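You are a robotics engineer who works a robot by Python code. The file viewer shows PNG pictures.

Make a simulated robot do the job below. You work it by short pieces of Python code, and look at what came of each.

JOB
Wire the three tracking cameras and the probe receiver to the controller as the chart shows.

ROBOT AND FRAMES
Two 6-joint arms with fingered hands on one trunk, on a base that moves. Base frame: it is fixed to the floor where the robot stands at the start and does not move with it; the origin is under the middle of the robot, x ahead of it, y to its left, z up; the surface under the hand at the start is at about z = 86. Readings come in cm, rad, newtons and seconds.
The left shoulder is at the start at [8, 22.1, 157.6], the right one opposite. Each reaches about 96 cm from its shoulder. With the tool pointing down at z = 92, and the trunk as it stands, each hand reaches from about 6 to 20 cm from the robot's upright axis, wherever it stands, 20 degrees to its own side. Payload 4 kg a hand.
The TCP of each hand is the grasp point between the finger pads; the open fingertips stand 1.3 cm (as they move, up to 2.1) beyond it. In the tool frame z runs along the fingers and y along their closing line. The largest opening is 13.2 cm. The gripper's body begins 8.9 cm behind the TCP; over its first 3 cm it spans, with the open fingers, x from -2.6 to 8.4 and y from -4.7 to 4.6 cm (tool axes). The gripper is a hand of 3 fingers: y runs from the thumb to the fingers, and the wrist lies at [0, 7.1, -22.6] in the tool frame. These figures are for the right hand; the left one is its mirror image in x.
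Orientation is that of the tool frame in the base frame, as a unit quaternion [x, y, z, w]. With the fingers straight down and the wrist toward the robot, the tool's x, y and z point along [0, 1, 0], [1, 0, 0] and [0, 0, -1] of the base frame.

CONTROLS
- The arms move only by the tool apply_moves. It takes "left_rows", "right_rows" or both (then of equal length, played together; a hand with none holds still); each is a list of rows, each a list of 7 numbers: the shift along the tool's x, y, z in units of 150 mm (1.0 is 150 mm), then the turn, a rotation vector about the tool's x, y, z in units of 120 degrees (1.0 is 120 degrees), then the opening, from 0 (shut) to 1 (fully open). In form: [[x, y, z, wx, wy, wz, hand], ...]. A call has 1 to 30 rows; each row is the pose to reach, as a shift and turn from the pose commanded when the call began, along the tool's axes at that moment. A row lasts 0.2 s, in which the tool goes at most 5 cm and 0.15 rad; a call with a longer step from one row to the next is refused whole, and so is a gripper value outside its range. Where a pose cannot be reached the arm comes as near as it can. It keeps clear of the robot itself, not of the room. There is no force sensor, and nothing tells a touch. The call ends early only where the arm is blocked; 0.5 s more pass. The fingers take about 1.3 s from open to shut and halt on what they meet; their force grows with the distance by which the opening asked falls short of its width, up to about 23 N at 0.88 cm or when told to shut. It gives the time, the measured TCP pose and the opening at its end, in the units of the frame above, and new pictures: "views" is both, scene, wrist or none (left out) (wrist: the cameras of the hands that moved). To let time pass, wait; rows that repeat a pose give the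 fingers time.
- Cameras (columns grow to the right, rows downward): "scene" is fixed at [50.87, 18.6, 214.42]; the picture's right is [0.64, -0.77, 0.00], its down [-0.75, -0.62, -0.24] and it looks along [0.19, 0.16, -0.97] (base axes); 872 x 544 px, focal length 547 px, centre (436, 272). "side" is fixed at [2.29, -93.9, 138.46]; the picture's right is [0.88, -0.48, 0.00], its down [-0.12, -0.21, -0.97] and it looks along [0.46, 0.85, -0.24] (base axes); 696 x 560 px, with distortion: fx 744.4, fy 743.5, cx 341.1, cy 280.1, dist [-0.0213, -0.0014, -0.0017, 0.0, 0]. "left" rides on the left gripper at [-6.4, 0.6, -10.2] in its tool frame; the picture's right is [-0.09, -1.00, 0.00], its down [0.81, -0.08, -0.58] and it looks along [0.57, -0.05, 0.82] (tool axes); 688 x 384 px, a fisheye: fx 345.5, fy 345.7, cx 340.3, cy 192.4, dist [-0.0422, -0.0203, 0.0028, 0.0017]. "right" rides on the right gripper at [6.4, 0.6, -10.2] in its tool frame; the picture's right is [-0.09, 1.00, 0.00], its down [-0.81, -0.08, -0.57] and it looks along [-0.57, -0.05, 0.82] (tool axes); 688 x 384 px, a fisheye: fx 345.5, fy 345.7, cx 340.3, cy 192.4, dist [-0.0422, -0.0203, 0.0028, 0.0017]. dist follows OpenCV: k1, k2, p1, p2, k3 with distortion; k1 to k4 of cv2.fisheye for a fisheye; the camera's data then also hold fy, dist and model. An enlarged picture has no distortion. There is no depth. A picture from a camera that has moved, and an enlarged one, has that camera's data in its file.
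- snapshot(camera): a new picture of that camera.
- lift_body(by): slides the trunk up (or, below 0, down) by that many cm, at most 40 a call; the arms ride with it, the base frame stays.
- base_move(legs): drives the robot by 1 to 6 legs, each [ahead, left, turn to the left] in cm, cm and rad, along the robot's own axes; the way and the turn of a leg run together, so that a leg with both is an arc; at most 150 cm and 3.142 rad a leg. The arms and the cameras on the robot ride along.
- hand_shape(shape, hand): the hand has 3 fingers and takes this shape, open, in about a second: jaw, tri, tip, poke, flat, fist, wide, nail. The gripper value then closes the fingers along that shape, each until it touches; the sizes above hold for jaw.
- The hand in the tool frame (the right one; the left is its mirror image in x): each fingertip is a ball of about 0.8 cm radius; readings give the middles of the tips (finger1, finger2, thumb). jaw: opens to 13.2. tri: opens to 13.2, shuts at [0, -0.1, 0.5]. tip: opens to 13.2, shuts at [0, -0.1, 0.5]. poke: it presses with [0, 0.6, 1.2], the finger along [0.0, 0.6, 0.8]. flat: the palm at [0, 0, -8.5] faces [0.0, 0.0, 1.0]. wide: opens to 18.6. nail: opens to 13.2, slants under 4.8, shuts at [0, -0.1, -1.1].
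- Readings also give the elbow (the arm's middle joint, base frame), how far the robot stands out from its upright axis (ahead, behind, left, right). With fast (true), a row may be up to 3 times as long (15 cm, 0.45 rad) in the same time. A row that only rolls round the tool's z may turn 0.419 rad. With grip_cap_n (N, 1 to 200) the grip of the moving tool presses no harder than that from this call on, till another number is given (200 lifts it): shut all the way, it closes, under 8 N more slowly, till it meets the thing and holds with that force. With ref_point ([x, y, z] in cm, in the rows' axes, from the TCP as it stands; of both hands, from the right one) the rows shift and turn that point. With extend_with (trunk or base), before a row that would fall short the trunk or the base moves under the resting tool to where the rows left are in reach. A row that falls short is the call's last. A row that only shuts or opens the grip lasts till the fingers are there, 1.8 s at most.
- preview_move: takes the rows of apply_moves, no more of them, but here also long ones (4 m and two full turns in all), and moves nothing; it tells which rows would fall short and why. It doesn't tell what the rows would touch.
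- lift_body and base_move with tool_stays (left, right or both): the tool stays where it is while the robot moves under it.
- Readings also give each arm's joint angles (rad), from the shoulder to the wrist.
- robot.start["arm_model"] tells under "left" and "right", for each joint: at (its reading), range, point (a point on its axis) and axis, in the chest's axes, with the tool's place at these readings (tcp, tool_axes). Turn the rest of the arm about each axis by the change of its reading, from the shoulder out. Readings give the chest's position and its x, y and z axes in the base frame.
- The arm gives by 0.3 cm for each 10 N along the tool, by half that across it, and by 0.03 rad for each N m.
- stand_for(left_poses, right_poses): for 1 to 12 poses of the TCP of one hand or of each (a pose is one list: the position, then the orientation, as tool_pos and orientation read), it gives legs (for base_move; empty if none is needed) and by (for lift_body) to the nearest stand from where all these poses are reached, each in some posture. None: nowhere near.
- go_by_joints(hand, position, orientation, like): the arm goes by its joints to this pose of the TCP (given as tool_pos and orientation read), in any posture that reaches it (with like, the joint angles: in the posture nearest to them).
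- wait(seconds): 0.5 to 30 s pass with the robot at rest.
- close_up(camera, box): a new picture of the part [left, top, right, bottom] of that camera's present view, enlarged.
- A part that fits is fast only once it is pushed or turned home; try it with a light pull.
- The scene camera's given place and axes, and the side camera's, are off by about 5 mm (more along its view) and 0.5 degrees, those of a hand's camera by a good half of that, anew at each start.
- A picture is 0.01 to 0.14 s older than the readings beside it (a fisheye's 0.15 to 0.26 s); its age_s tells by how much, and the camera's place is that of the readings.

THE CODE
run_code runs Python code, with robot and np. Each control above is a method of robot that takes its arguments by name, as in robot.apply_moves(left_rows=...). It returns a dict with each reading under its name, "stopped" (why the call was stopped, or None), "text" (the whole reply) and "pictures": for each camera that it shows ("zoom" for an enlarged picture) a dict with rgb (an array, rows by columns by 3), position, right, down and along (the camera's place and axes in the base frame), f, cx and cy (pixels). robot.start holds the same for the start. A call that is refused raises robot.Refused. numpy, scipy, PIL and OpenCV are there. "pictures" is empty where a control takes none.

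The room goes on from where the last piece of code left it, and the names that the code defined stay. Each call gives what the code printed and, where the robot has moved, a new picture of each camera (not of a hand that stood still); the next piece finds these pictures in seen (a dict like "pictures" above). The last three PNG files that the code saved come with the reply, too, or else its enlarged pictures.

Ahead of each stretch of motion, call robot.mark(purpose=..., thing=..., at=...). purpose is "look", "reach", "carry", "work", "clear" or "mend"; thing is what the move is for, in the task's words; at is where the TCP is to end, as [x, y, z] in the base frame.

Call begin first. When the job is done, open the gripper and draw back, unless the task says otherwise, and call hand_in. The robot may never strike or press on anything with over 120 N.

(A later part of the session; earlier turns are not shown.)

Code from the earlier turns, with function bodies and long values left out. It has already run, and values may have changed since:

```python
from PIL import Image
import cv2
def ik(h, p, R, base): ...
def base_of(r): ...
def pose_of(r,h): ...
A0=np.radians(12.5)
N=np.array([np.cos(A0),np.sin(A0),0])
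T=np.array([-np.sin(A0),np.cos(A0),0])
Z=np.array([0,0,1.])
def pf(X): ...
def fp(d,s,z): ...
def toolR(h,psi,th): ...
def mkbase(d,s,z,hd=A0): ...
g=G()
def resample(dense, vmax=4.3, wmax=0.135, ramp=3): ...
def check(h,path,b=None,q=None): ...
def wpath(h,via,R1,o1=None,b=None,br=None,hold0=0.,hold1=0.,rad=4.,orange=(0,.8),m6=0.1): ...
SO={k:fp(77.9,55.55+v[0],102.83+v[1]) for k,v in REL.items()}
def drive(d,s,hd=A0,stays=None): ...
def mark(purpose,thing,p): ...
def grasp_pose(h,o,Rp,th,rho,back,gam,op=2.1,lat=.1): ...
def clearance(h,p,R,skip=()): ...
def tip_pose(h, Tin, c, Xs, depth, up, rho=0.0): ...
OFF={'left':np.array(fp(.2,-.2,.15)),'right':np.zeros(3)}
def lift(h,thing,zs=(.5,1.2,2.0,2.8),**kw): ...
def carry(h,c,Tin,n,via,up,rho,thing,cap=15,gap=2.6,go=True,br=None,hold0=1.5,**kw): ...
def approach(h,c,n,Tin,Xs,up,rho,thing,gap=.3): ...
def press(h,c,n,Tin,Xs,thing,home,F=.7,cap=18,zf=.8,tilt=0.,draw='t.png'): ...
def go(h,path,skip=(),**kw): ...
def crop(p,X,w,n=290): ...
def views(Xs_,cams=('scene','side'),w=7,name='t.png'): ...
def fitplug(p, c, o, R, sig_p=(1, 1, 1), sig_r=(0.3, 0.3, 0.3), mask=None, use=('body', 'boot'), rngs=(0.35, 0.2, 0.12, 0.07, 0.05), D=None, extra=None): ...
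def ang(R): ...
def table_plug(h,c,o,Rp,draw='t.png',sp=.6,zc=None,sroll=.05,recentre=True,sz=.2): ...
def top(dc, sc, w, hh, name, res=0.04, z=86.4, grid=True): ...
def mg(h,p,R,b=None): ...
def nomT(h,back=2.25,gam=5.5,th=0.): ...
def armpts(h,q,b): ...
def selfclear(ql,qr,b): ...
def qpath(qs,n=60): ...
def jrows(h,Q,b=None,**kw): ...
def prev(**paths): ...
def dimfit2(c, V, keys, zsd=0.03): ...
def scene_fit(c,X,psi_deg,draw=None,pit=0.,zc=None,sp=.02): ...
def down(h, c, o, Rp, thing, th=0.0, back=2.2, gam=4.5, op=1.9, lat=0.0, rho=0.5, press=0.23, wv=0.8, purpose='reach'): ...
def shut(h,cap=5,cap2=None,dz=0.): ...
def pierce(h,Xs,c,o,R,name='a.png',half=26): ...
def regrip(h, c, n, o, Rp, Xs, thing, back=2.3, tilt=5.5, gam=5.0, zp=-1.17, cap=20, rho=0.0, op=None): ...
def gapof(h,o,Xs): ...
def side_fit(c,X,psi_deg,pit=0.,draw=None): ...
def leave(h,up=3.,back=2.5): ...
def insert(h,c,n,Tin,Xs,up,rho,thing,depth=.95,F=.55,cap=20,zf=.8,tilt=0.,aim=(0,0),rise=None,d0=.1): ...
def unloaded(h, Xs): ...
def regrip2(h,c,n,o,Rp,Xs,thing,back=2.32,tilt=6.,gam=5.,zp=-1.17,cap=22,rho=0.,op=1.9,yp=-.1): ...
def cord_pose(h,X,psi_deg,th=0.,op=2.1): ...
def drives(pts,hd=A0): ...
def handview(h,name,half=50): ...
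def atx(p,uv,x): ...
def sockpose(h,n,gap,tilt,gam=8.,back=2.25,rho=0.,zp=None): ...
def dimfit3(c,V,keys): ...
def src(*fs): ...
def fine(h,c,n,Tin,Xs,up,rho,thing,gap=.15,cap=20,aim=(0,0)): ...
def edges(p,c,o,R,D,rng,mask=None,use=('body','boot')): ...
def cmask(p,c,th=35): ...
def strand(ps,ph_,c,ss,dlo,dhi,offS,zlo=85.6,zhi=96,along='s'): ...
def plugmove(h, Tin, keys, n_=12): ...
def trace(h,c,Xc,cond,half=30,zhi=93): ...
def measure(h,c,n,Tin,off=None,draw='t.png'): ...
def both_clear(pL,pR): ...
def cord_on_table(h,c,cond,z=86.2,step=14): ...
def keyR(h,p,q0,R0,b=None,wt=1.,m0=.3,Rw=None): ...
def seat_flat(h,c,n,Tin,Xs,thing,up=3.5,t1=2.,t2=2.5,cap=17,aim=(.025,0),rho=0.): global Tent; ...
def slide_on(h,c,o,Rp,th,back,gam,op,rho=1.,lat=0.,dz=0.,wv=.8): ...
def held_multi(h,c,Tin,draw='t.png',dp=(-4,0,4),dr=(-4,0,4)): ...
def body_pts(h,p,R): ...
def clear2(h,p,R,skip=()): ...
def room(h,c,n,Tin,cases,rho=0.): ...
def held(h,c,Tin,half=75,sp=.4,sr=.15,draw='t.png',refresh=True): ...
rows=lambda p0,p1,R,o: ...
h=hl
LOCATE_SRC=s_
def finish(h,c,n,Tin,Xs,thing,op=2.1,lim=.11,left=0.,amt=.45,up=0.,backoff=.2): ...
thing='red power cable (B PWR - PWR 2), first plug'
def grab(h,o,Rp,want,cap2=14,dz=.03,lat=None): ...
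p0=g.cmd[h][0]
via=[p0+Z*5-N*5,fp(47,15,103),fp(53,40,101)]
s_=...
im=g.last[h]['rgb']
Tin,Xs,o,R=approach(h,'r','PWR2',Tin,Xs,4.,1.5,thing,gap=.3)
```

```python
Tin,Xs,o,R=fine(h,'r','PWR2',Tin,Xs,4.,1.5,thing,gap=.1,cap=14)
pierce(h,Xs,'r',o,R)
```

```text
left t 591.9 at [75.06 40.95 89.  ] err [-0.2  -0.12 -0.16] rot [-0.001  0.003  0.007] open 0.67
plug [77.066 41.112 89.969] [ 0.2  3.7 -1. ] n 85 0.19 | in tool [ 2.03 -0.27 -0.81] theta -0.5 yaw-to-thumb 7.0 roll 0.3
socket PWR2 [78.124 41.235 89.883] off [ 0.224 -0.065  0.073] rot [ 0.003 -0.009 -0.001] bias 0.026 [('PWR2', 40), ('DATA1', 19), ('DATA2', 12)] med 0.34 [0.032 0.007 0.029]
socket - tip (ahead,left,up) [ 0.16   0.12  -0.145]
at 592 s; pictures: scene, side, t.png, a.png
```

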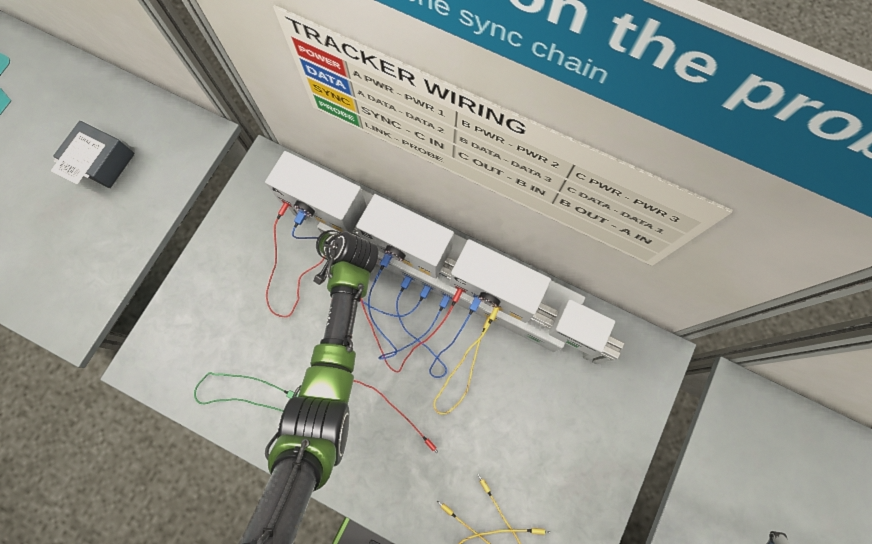

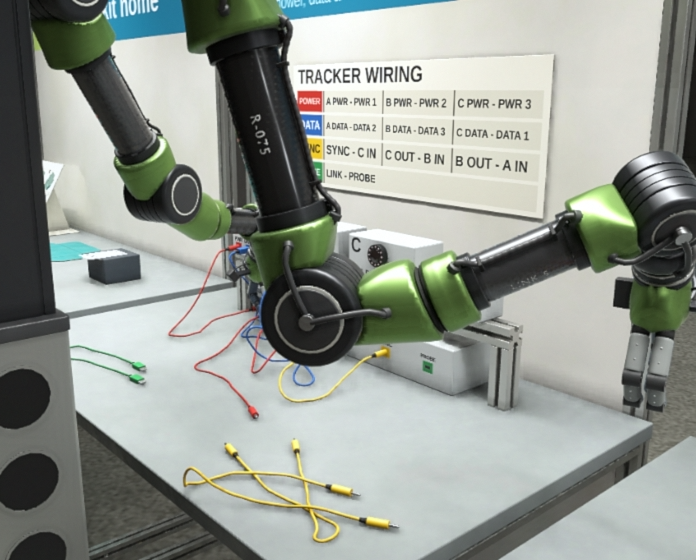

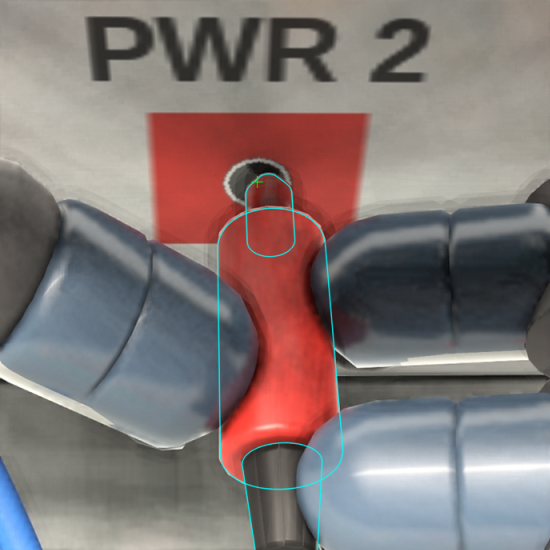

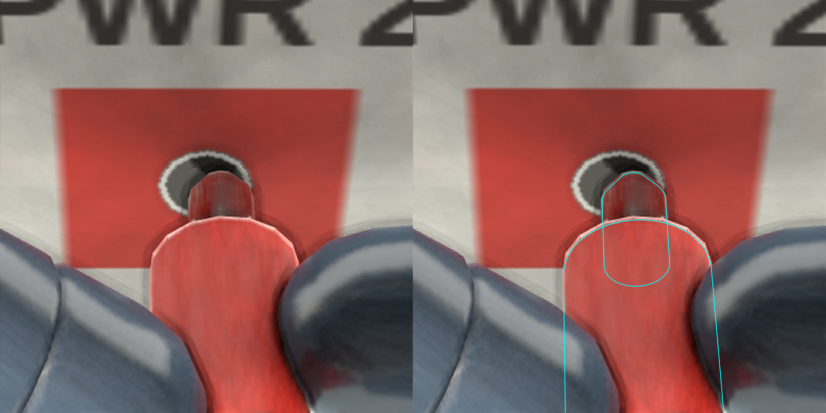

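```python
Tent=Tin
Tin,Xs,o,R=insert(h,'r','PWR2',Tin,Xs,4.,1.5,thing,depth=.7,F=.5,cap=16,tilt=1.5)
gapof(h,o,Xs);print(clearance(h,pose_of(g.r,h)[0]-(g.Xc-SO['PWR2']),pose_of(g.r,h)[1]))
pierce(h,Xs,'r',o,R)
```

```text
left t 593.6 at [75.94 41.16 89.04] err [-0.68 -0.06 -0.3 ] rot [-0.002  0.008  0.002] open 0.61
[[-1.17, 1.13, -1.11], [1.22, 1.04, -1.09], [-0.02, -1.03, -1.36]]
plug [77.889 41.053 90.029] [-1.2  5.  -1.2] n 80 0.21 | in tool [ 1.98 -0.2  -0.81] theta -0.8 yaw-to-thumb 6.0 roll 0.4
socket PWR2 [78.225 41.048 90.139] off [ 0.325 -0.252  0.329] rot [ 0.006 -0.002  0.004] bias 0.028 [('PWR2', 29), ('DATA1', 20), ('DATA2', 20)] med 0.24 [0.043 0.008 0.039]
socket - tip (ahead,left,up) [-0.561  0.014  0.031]
gap on the axis 0.448
gap on the axis 0.448
{'dev': 0.28, 'lens': 1.85, 'plugs': 0.46, 'table': 3.06}
at 594 s; pictures: scene, left, side, t.png, a.png
```

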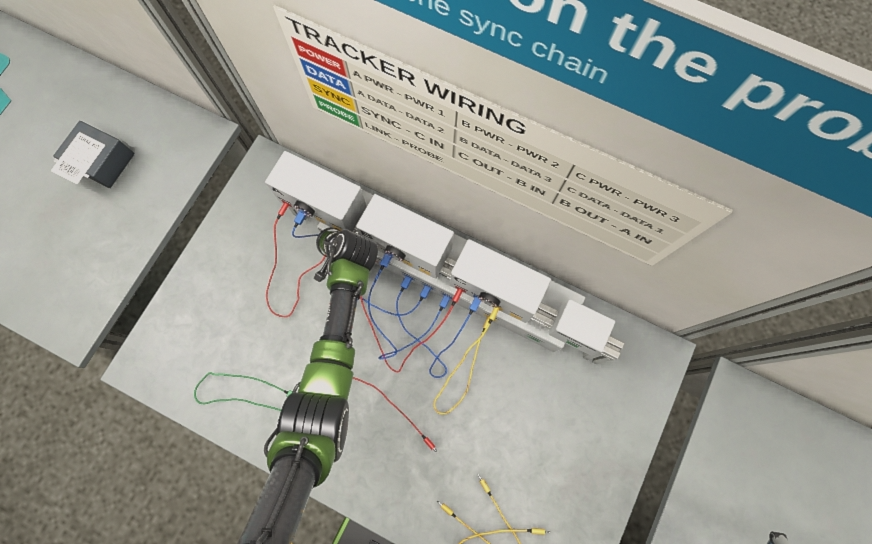

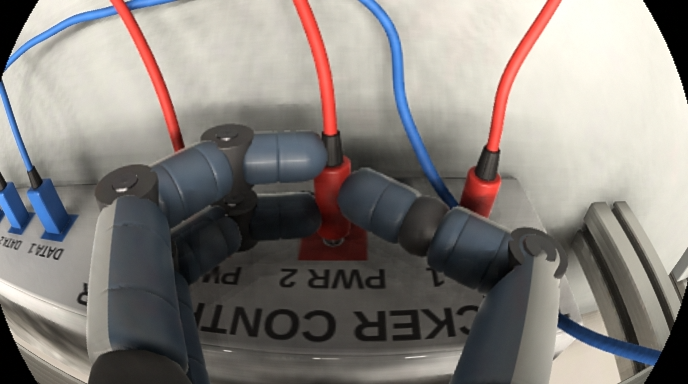

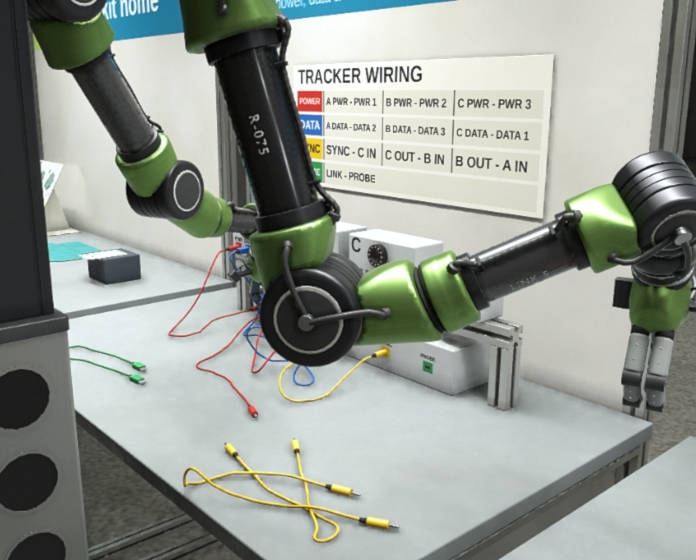

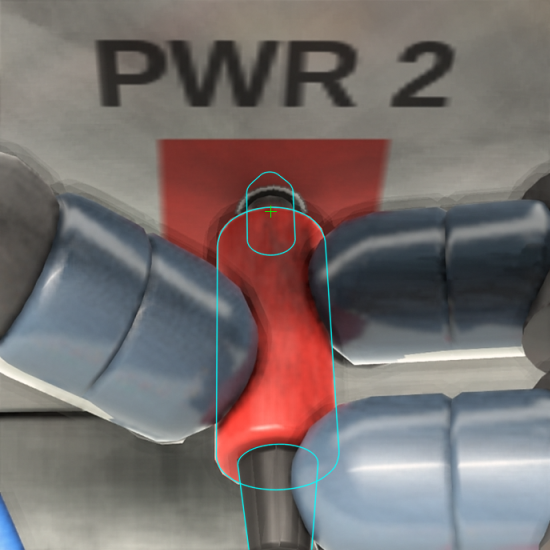

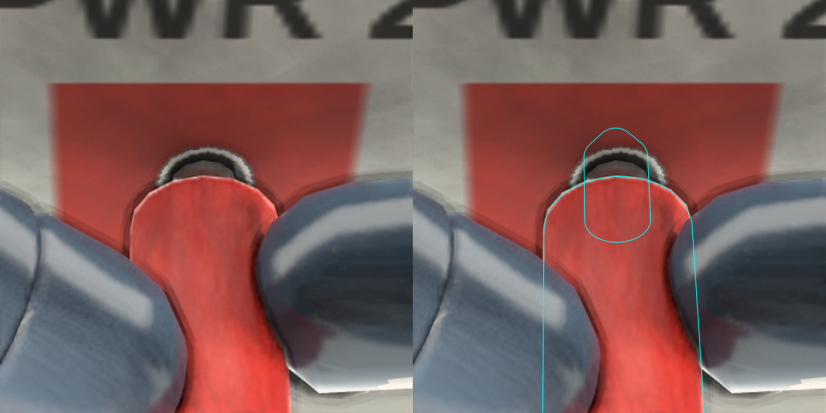

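```python
Tin,Xs,o,R=press(h,'r','PWR2',Tin,g.Xc.copy(),thing,1.0,F=.7,cap=21,tilt=2.5)
gapof(h,o,Xs);g.tips=g.r[h+'_fingertips'];print(clearance(h,pose_of(g.r,h)[0]-(g.Xc-SO['PWR2']),pose_of(g.r,h)[1]));g.tips=None
pierce(h,Xs,'r',o,R)
```

```text
left t 595.1 at [76.52 41.09 89.22] err [-0.6  -0.13 -0.25] rot [-0.     0.006  0.   ] open 0.62
[[-1.17, 1.13, -1.11], [1.22, 1.04, -1.09], [-0.02, -1.03, -1.36]]
plug [78.29  41.12  90.064] [-0.7  3.7 -1. ] n 80 0.28 | in tool [ 1.97 -0.21 -0.65] theta 3.1 yaw-to-thumb 6.5 roll 0.4
socket PWR2 [78.253 41.116 90.057] off [ 0.353 -0.184  0.247] rot [-0.001 -0.     0.   ] bias 0.026 [('PWR2', 16), ('DATA1', 17), ('DATA2', 18)] med 0.26 [0.041 0.009 0.035]
socket - tip (ahead,left,up) [-0.935  0.006 -0.065]
gap on the axis -0.045
{'dev': 0.04, 'lens': 2.06, 'plugs': 0.81, 'table': 3.18}
at 595 s; pictures: scene, left, side, t.png, a.png
```

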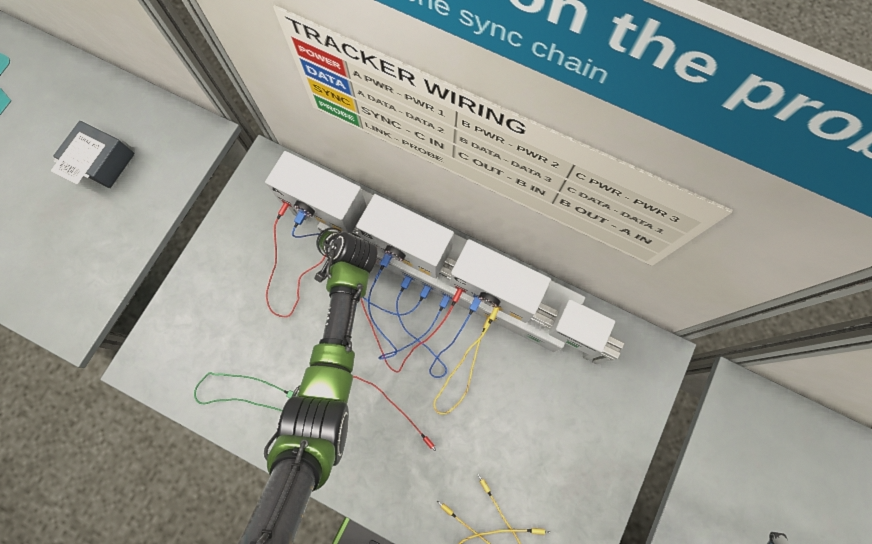

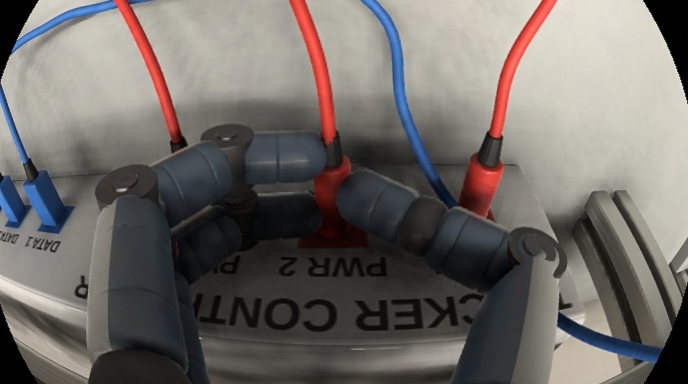

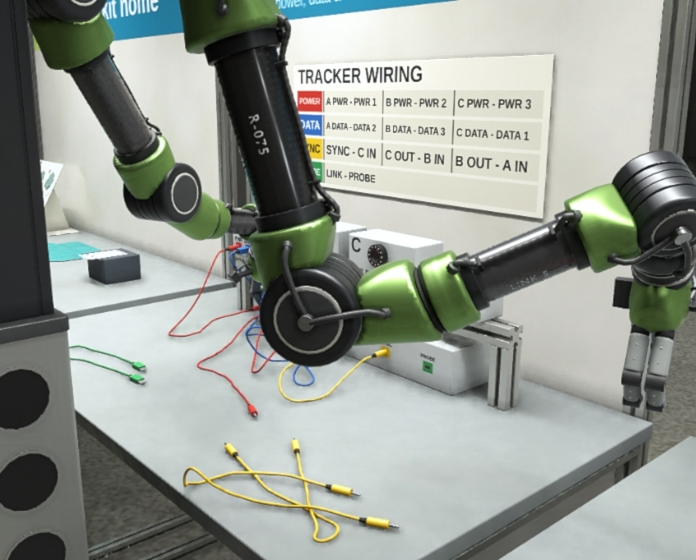

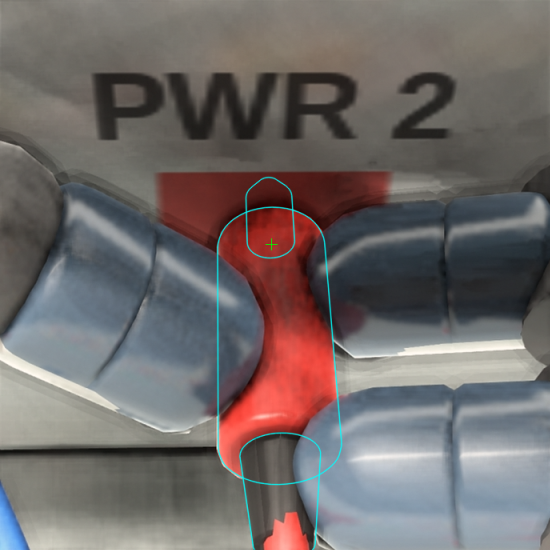

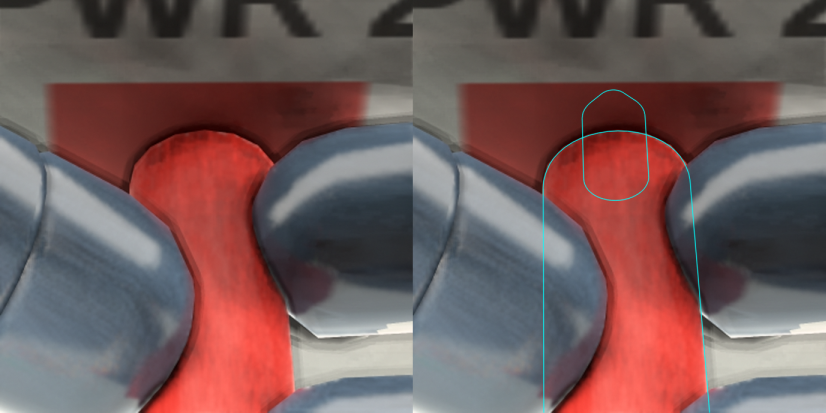

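```python
Tin,Xs,o,R=finish(h,'r','PWR2',Tin,Xs,thing,op=1.75,lim=.08,amt=.5)
top(55,25,60,46,'top.png',res=0.05)
```

```text
left t 596.2 at [76.23 41.02 88.9 ] err [ 0.26 -0.16  0.15] rot [ 0.002 -0.004 -0.001] open 0.59
plug [78.147 41.149 90.011] [-0.   6.4 -0.9] n 79 0.36 | in tool [ 2.03 -0.27 -0.72] theta 1.2 yaw-to-thumb 7.3 roll 0.4
socket PWR2 [78.084 41.173 90.064] off [ 0.184 -0.127  0.254] rot [ 0.001 -0.001  0.   ] bias 0.026 [('PWR2', 19), ('DATA1', 19), ('DATA2', 11)] med 0.32 [0.045 0.014 0.036]
socket - tip (ahead,left,up) [-0.957  0.025 -0.047]
gap on the axis -0.002
left t 597.3 at [76.16 41.21 88.84] err [ 0.01  0.02 -0.15] rot [ 0.001 -0.     0.003] open 1.84
plug [78.267 41.178 90.013] [-0.2  5.2 -0.9] n 168 0.22 | in tool [ 2.26 -0.18 -0.8 ] theta 2.0 yaw-to-thumb 7.0 roll 0.5
socket PWR2 [78.215 41.185 90.067] off [ 0.315 -0.115  0.257] rot [ 0.002 -0.011  0.002] bias 0.027 [('PWR2', 43), ('DATA1', 19), ('DATA2', 17)] med 0.33 [0.03  0.006 0.026]
socket - tip (ahead,left,up) [-0.947  0.01  -0.028]
gap on the axis 0.012
['PWR1', 'APWR', 'SYNC', 'CIN', 'DATA1', 'CDATA', 'DATA2', 'ADATA', 'DATA3', 'BDATA', 'PWR3', 'CPWR', 'PWR2']
at 597 s; pictures: scene, left, side, t.png, top.png
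```

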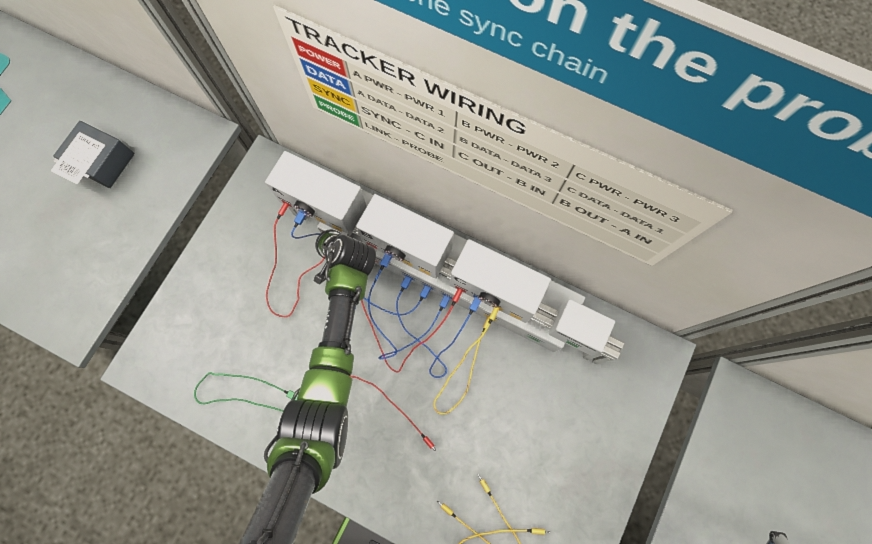

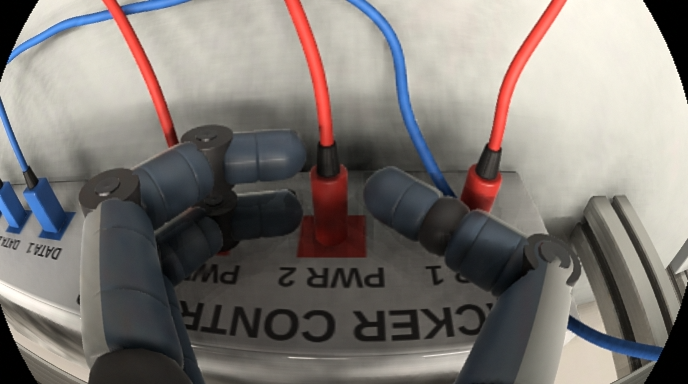

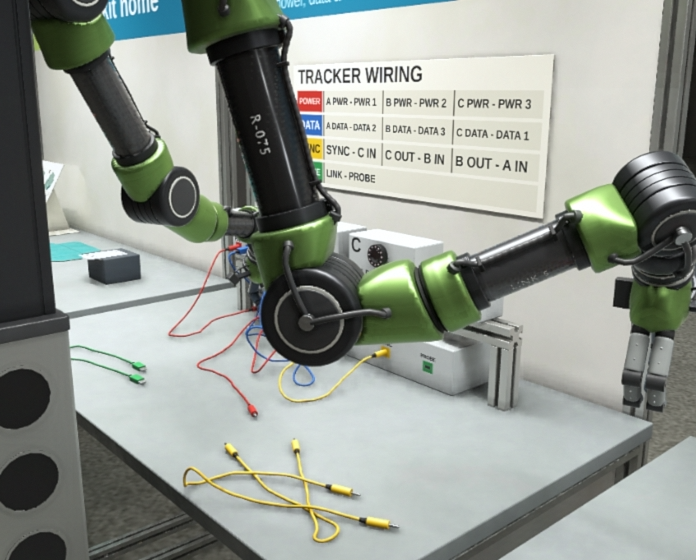

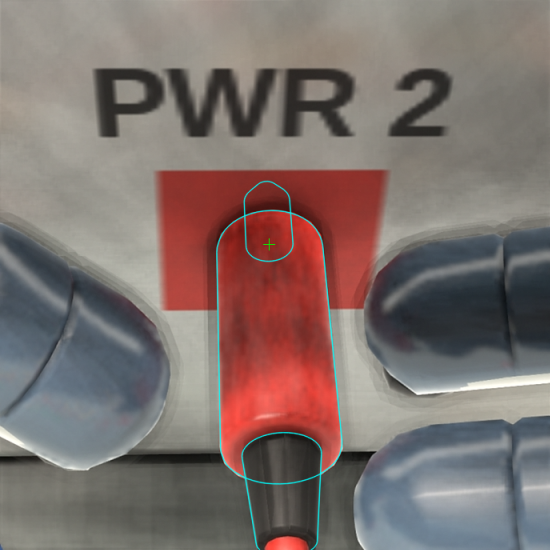

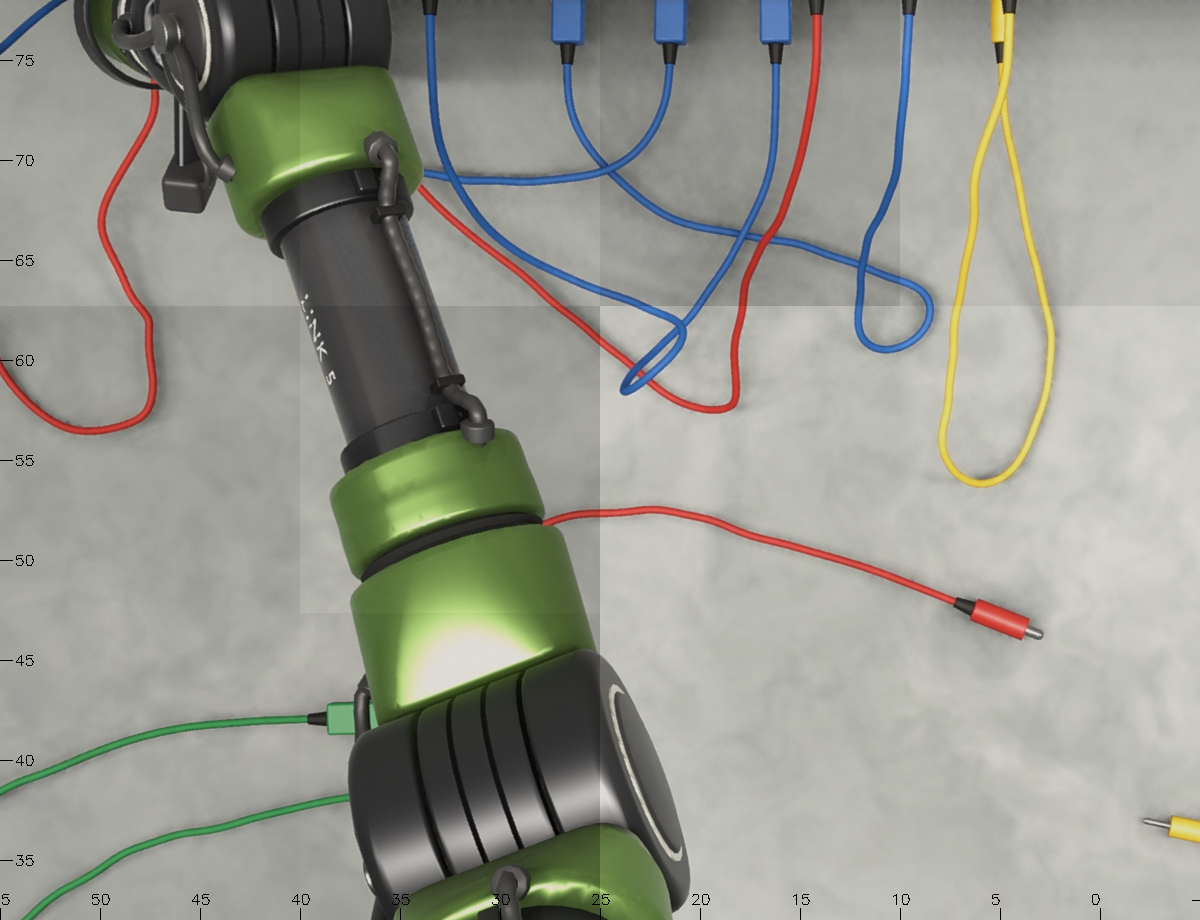

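```python
thing='red power cable (B PWR - PWR 2), second plug'
oB,RB=scene_fit('r',fp(47.0,4.8,86.4),-111,draw='a.png')[:2]
pg,Rg=grasp_pose(h,oB,RB,np.radians(0),np.radians(.5),2.05,np.radians(4.5),op=1.9,lat=0)
b=base_of(g.r)
print([(x[0].round(2),round(float(x[1]),2)) for x in ik(h,pg,Rg,b)])
print([(x[0].round(2),round(float(x[1]),2)) for x in ik(h,pg+Z*2.8,Rg,b)])
print(robot.start['arm_model']['left'] if False else [ (j['range']) for j in robot.start['arm_model']['left']['joints']] if 'joints' in robot.start['arm_model']['left'] else robot.start['arm_model']['left'].keys())
```

```text
scene plug [46.61  3.74 86.59] [-111.4    0.1    0. ] 164 0.53
[(array([-0.38, -0.48,  0.  ,  1.85,  0.08, -0.68,  3.02]), -0.01), (array([-0.38, -0.48,  0.  ,  1.85, -3.06,  0.68, -0.13]), -0.2)]
[(array([-0.38, -0.5 ,  0.  ,  1.94,  0.08, -0.76,  3.03]), -0.02), (array([-0.38, -0.5 ,  0.  ,  1.94, -3.07,  0.76, -0.12]), -0.2)]
dict_keys(['at', 'range', 'point', 'axis', 'slides', 'tcp', 'tool_axes'])
at 597 s; pictures: a.png
```

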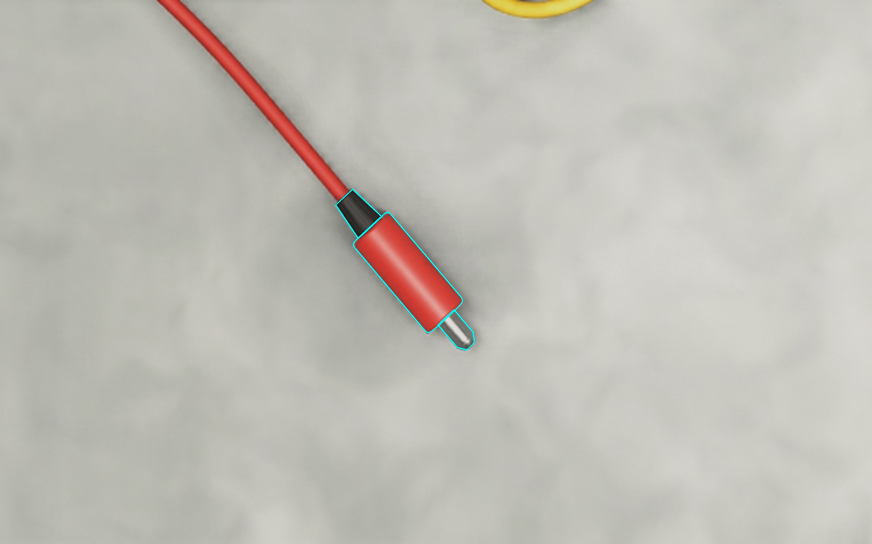

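```python
print(np.round(robot.start['arm_model']['left']['range'],2))
Tn=nomT(h,2.05,5.5,0.)
def m0(p,R,b):
    o_=ik(h,p,R,b)
    return round(float(o_[0][1]),2) if o_ else None
def mb(p,R,b):
    o_=ik(h,p,R,b)
    return [round(float(x[1]),2) for x in o_] if o_ else None
socks={n:tip_pose(h,Tn,'r',SO[n],1.5,np.radians(8),np.radians(rho)) for n,rho in(('BPWR',26),('AIN',-5),('BOUT',-5),('BIN',-5),('COUT',-5))}
for d_ in(15.3,10,5):
  for s_b in(-6.15,0,4,8,12):
    b=mkbase(d_,s_b,153.7)
    print(d_,s_b,'pick',m0(pg,Rg,b),m0(pg+Z*3,Rg,b),{n:m0(*v,b) for n,v in socks.items()})
```

```text
[[-1.87  1.87]
 [-1.15  2.16]
 [ 0.    0.  ]
 [ 0.03  2.57]
 [-2.86  2.86]
 [-2.01  2.01]
 [-3.    3.  ]]
15.3 -6.15 pick -0.01 -0.02 {'BPWR': 0.52, 'AIN': 0.77, 'BOUT': 0.4, 'BIN': 0.46, 'COUT': 0.18}
15.3 0 pick 0.14 0.12 {'BPWR': 0.47, 'AIN': 0.68, 'BOUT': 0.32, 'BIN': 0.38, 'COUT': 0.15}
15.3 4 pick 0.31 0.28 {'BPWR': 0.44, 'AIN': 0.62, 'BOUT': 0.28, 'BIN': 0.33, 'COUT': 0.15}
15.3 8 pick 0.44 0.41 {'BPWR': 0.42, 'AIN': 0.56, 'BOUT': 0.23, 'BIN': 0.28, 'COUT': 0.17}
15.3 12 pick 0.54 0.5 {'BPWR': 0.39, 'AIN': 0.5, 'BOUT': 0.2, 'BIN': 0.24, 'COUT': 0.12}
10 -6.15 pick 0.1 0.08 {'BPWR': 0.61, 'AIN': 0.64, 'BOUT': 0.46, 'BIN': 0.52, 'COUT': 0.28}
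10 0 pick -0.05 -0.05 {'BPWR': 0.55, 'AIN': 0.73, 'BOUT': 0.39, 'BIN': 0.44, 'COUT': 0.28}
10 4 pick 0.13 0.11 {'BPWR': 0.52, 'AIN': 0.67, 'BOUT': 0.35, 'BIN': 0.4, 'COUT': 0.19}
10 8 pick 0.27 0.24 {'BPWR': 0.49, 'AIN': 0.61, 'BOUT': 0.32, 'BIN': 0.35, 'COUT': None}
10 12 pick 0.38 0.35 {'BPWR': 0.47, 'AIN': 0.56, 'BOUT': 0.29, 'BIN': 0.32, 'COUT': None}
5 -6.15 pick 0.16 0.14 {'BPWR': 0.36, 'AIN': 0.24, 'BOUT': 0.55, 'BIN': 0.6, 'COUT': 0.2}
5 0 pick -0.12 -0.12 {'BPWR': 0.52, 'AIN': 0.44, 'BOUT': 0.48, 'BIN': 0.53, 'COUT': None}
5 4 pick -0.0 -0.01 {'BPWR': 0.59, 'AIN': 0.51, 'BOUT': 0.45, 'BIN': 0.49, 'COUT': None}
5 8 pick 0.14 0.11 {'BPWR': 0.6, 'AIN': 0.56, 'BOUT': 0.43, 'BIN': 0.45, 'COUT': None}
5 12 pick 0.25 0.23 {'BPWR': 0.57, 'AIN': 0.59, 'BOUT': 0.32, 'BIN': 0.43, 'COUT': None}
at 597 s; pictures: none, as the robot has not moved
```

```python
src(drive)
p0,R0=g.cmd[h];up_=-R0[:,2]
b2=mkbase(15.3,1.2,153.7)
ph=pg+Z*2.1
pm=fp(52,15,97)
Rm=toolR(h,A0+np.radians(-62),0.)
path=resample(wpath(h,[p0+up_*1.6-N*.9,p0+up_*2.6-N*4,fp(61,39,96),pm],Rm,1.9/13.2,br=0,hold0=8,hold1=0,rad=5))
for p,R,_ in path[:3]: print(pf(p).round(2),clearance(h,p,R,('PWR2',)))
mark('reach',thing,ph)
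r=go(h,path,('PWR2',));print(r['stopped'])
```

```text
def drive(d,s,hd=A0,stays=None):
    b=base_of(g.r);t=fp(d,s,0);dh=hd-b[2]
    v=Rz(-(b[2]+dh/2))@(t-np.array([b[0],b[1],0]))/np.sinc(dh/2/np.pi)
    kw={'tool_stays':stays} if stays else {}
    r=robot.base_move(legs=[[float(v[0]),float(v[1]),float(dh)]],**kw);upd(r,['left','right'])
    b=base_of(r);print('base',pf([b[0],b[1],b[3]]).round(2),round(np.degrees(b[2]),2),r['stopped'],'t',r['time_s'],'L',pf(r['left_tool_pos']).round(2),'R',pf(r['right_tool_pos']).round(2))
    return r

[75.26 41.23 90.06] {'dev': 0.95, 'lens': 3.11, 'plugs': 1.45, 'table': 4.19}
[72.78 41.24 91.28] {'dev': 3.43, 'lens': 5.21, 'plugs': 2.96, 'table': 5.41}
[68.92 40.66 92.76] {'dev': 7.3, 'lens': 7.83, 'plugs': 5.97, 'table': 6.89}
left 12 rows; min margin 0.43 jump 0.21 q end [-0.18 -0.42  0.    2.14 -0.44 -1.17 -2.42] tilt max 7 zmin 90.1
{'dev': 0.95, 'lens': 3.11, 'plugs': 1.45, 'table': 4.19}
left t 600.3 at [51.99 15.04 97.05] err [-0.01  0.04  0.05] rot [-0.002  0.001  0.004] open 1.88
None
at 600 s; pictures: scene, left, side
```

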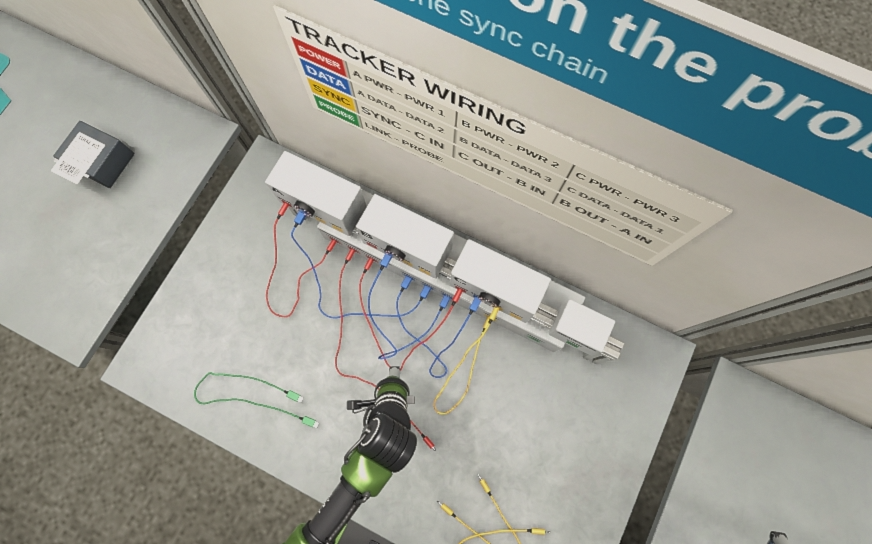

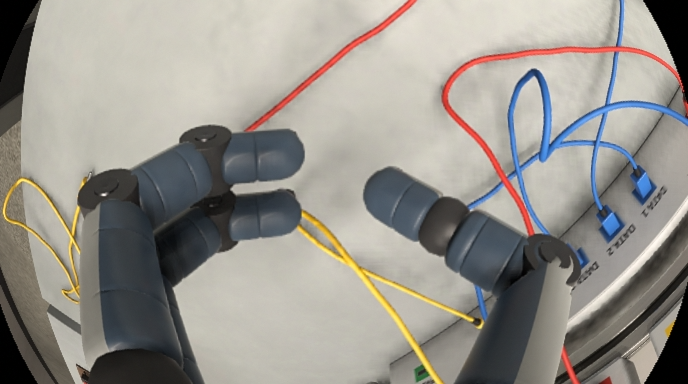

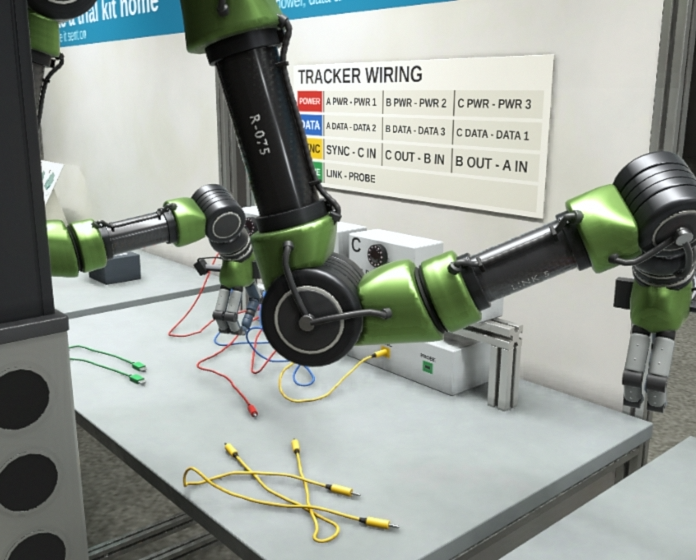

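```python
r=drive(15.3,1.2,stays='left')
path=resample(wpath(h,[ph+Z*4,ph],Rg,1.9/13.2,br=0,hold0=0,hold1=2,rad=4))
m,j,q=check(h,path);print(m,j,q.round(2))
r=go(h,path);print(r['stopped'])
o,Rp=table_plug(h,'r',oB,RB)
```

```text
base [ 15.05   0.68 153.84] 12.55 None t 602.6 L [51.9  14.72 97.05] R [ 56.03 -50.92 105.9 ]
[0.47 0.48 0.49 0.51 0.49 0.4  0.32 0.21 0.13 0.14] 0.11 [-0.65 -0.4   0.    1.86 -0.18 -0.79 -2.86]
left 10 rows; min margin 0.13 jump 0.11 q end [-0.65 -0.4   0.    1.86 -0.18 -0.79 -2.86] tilt max 3 zmin 87.9
{'dev': 20.12, 'lens': 20.91, 'plugs': 17.44, 'table': 2.18}
left t 605.0 at [47.33  5.8  88.04] err [0.02 0.13 0.15] rot [-0.     0.004  0.003] open 1.88
None
table plug [46.6   3.62 86.23] [-111.7    1.1    0. ] 164 0.18 in tool [ 2.19 -0.42  1.79] tool-cmd [-0.1   0.09  0.14]
at 605 s; pictures: scene, right, left, side, t.png
```

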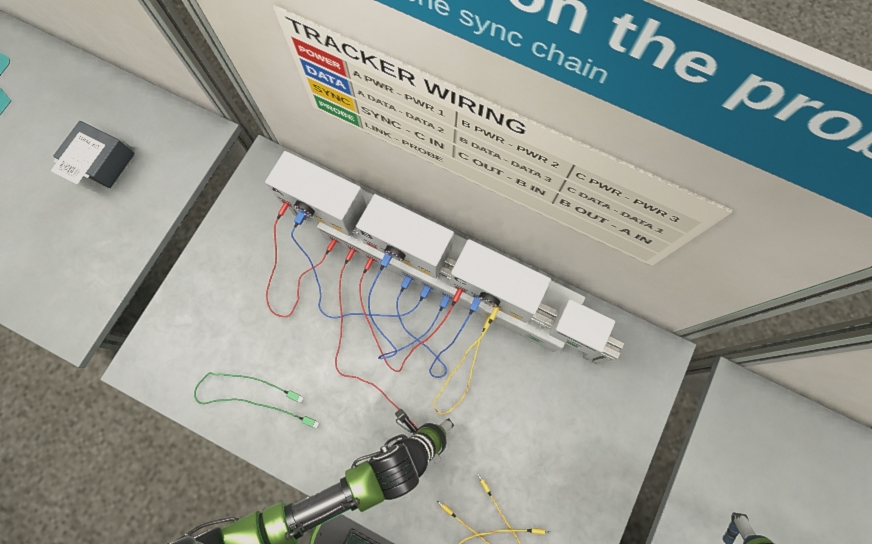

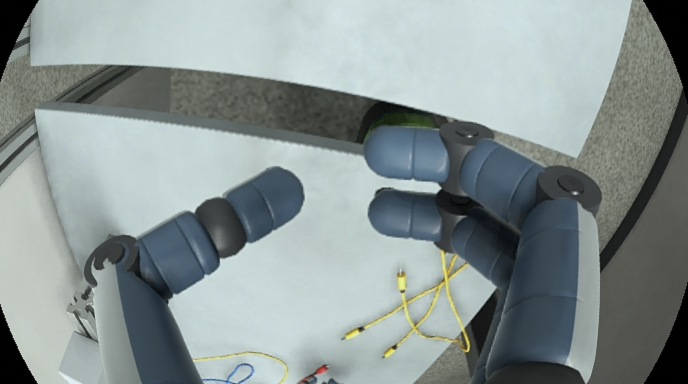

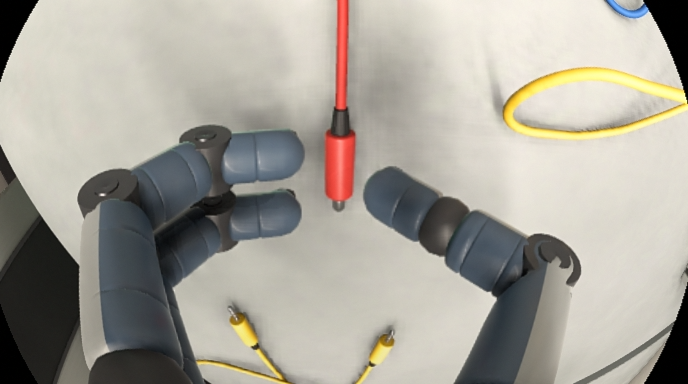

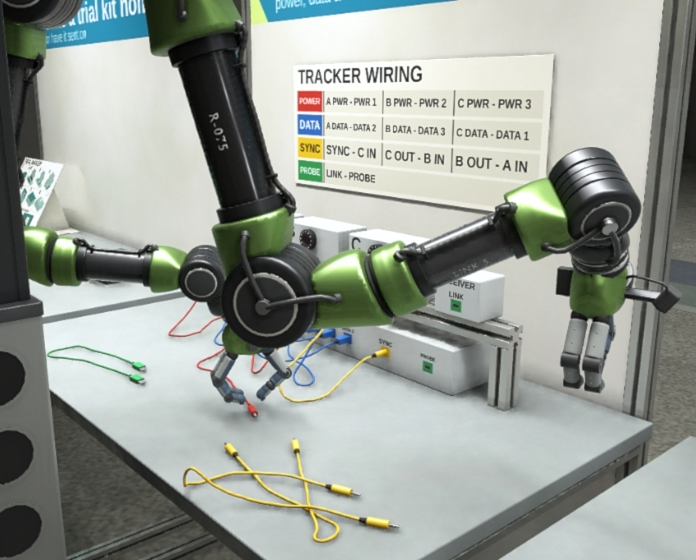

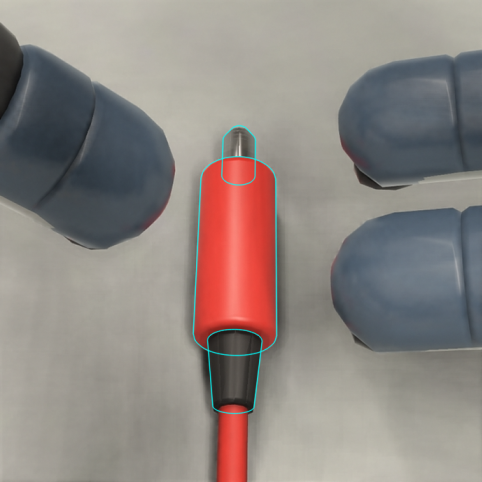

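```python
Tin=down(h,'r',o,Rp,thing,th=0,back=2.05,gam=4.5,op=1.9,lat=0,rho=.5,press=.06,wv=.45)
print(pf(g.cmd[h][0]))
o,Rp=table_plug(h,'r',o,Rp,recentre=False,sp=.3)
```

```text
contact by eye 85.26 by command 85.78
left t 606.2 at [47.64  5.68 85.78] err [0.18 0.1  0.29] rot [-0.007  0.001  0.001] open 1.93
tips pushed up by [0.   0.   0.24] [[-1.15, 1.86, -1.1], [1.2, 1.82, -1.13], [0.04, -1.77, -1.31]]
[47.457  5.585 85.49 ]
table plug [46.73  3.73 86.42] [-111.6    1.2    0. ] 162 0.15 in tool [ 2.13 -0.12 -0.6 ] tool-cmd [0.11 0.11 0.31]
at 606 s; pictures: scene, left, side, t.png
```

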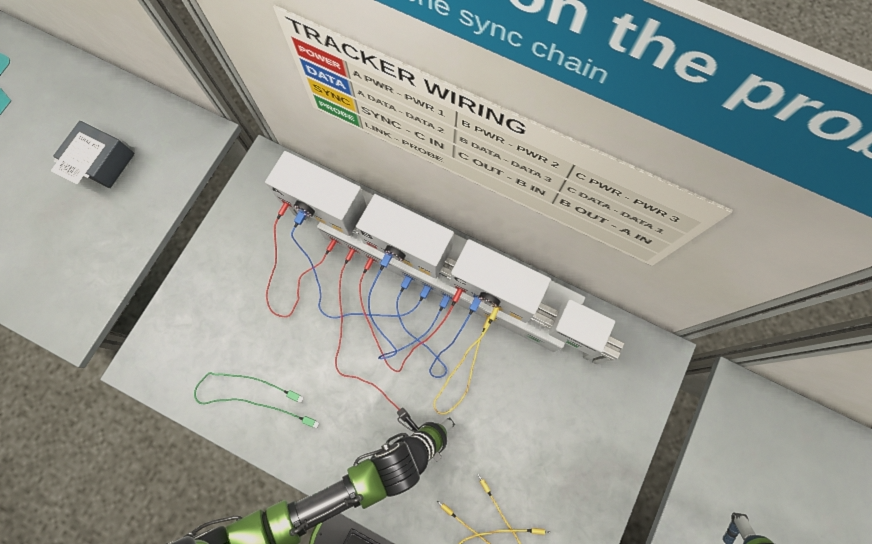

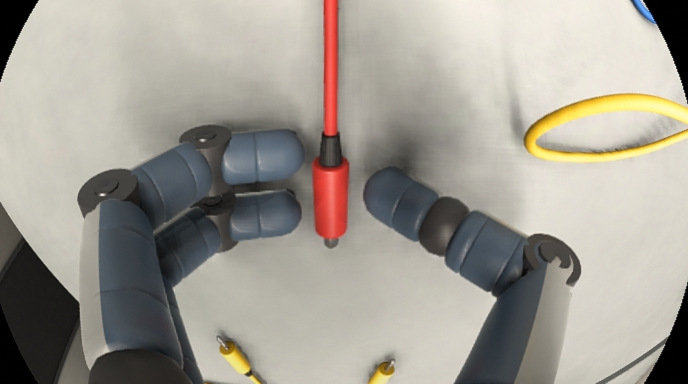

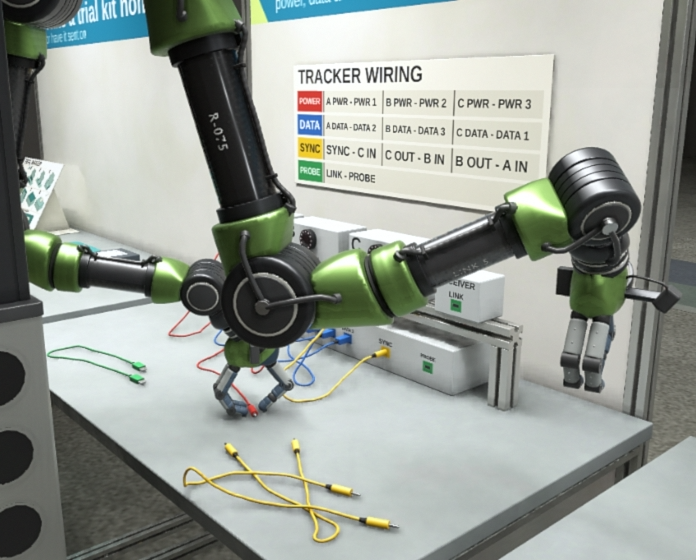

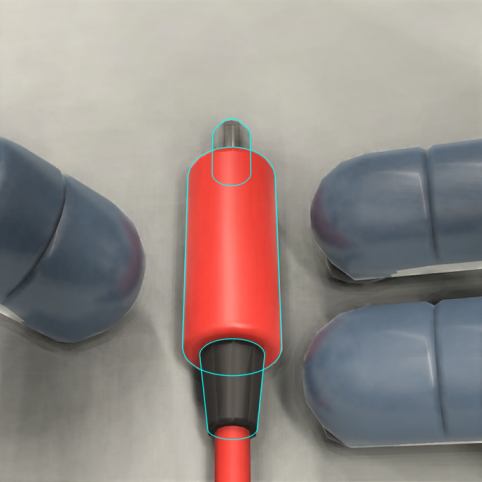

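```python
Tin=grab(h,o,Rp,2.1,dz=.05)
lift(h,thing)
Tin=held(h,'r',Tin)[0]
room(h,'r','BPWR',Tin,((-.3,5),(.5,7),(.95,9.5)),26)
p0=g.cmd[h][0]
via=[p0+Z*6+T*2,fp(49,20,102),fp(58,35,105)]
path=carry(h,'r',Tin,'BPWR',via,4.5,26.,thing,cap=14,br=0,go=False)
```

```text
left t 607.2 at [47.76  5.51 85.77] err [ 0.3  -0.07  0.23] rot [ 0.001 -0.002 -0.002] open 0.8
[[-1.23, 1.11, -0.99], [1.22, 1.09, -1.18], [0.03, -1.16, -1.28]]
left t 607.9 at [47.6   5.59 85.67] err [0.14 0.01 0.13] rot [ 0.001  0.002 -0.002] open 0.81
[[-1.22, 1.09, -1.26], [1.22, 1.09, -1.18], [0.04, -1.15, -1.38]]
left t 609.3 at [47.51  5.54 88.24] err [ 0.06 -0.05 -0.1 ] rot [ 0.002  0.005 -0.002] open 0.81
[[-1.22, 1.09, -1.26], [1.22, 1.09, -1.18], [0.04, -1.15, -1.38]]
plug [46.708  3.716 89.038] [-110.7    1.1   -0.5] n 86 0.2 | in tool [ 2.12 -0.19 -0.88] theta -1.0 yaw-to-thumb 5.5 roll 0.1
depth -0.3 up 5 rho 26 {'dev': 0.93, 'lens': 1.21, 'plugs': (1.35, 'BDATA')} lean 26.0 tilt 3.5
depth 0.5 up 7 rho 26 {'dev': 0.43, 'lens': 0.79, 'plugs': (1.29, 'BDATA')} lean 26.0 tilt 5.3
depth 0.95 up 9.5 rho 26 {'dev': 0.24, 'lens': 0.68, 'plugs': (1.21, 'BDATA')} lean 26.0 tilt 7.5
left 18 rows; min margin 0.1 jump 0.15 q end [ 0.31  0.32  0.    1.52 -0.19 -1.65 -2.  ] tilt max 26 zmin 89.6
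{'dev': 2.95, 'lens': 2.91, 'plugs': 1.78, 'table': 3.93}
margin at full depth [0.41, -0.08]
NOT MOVED
at 609 s; pictures: scene, left, side, t.png
```

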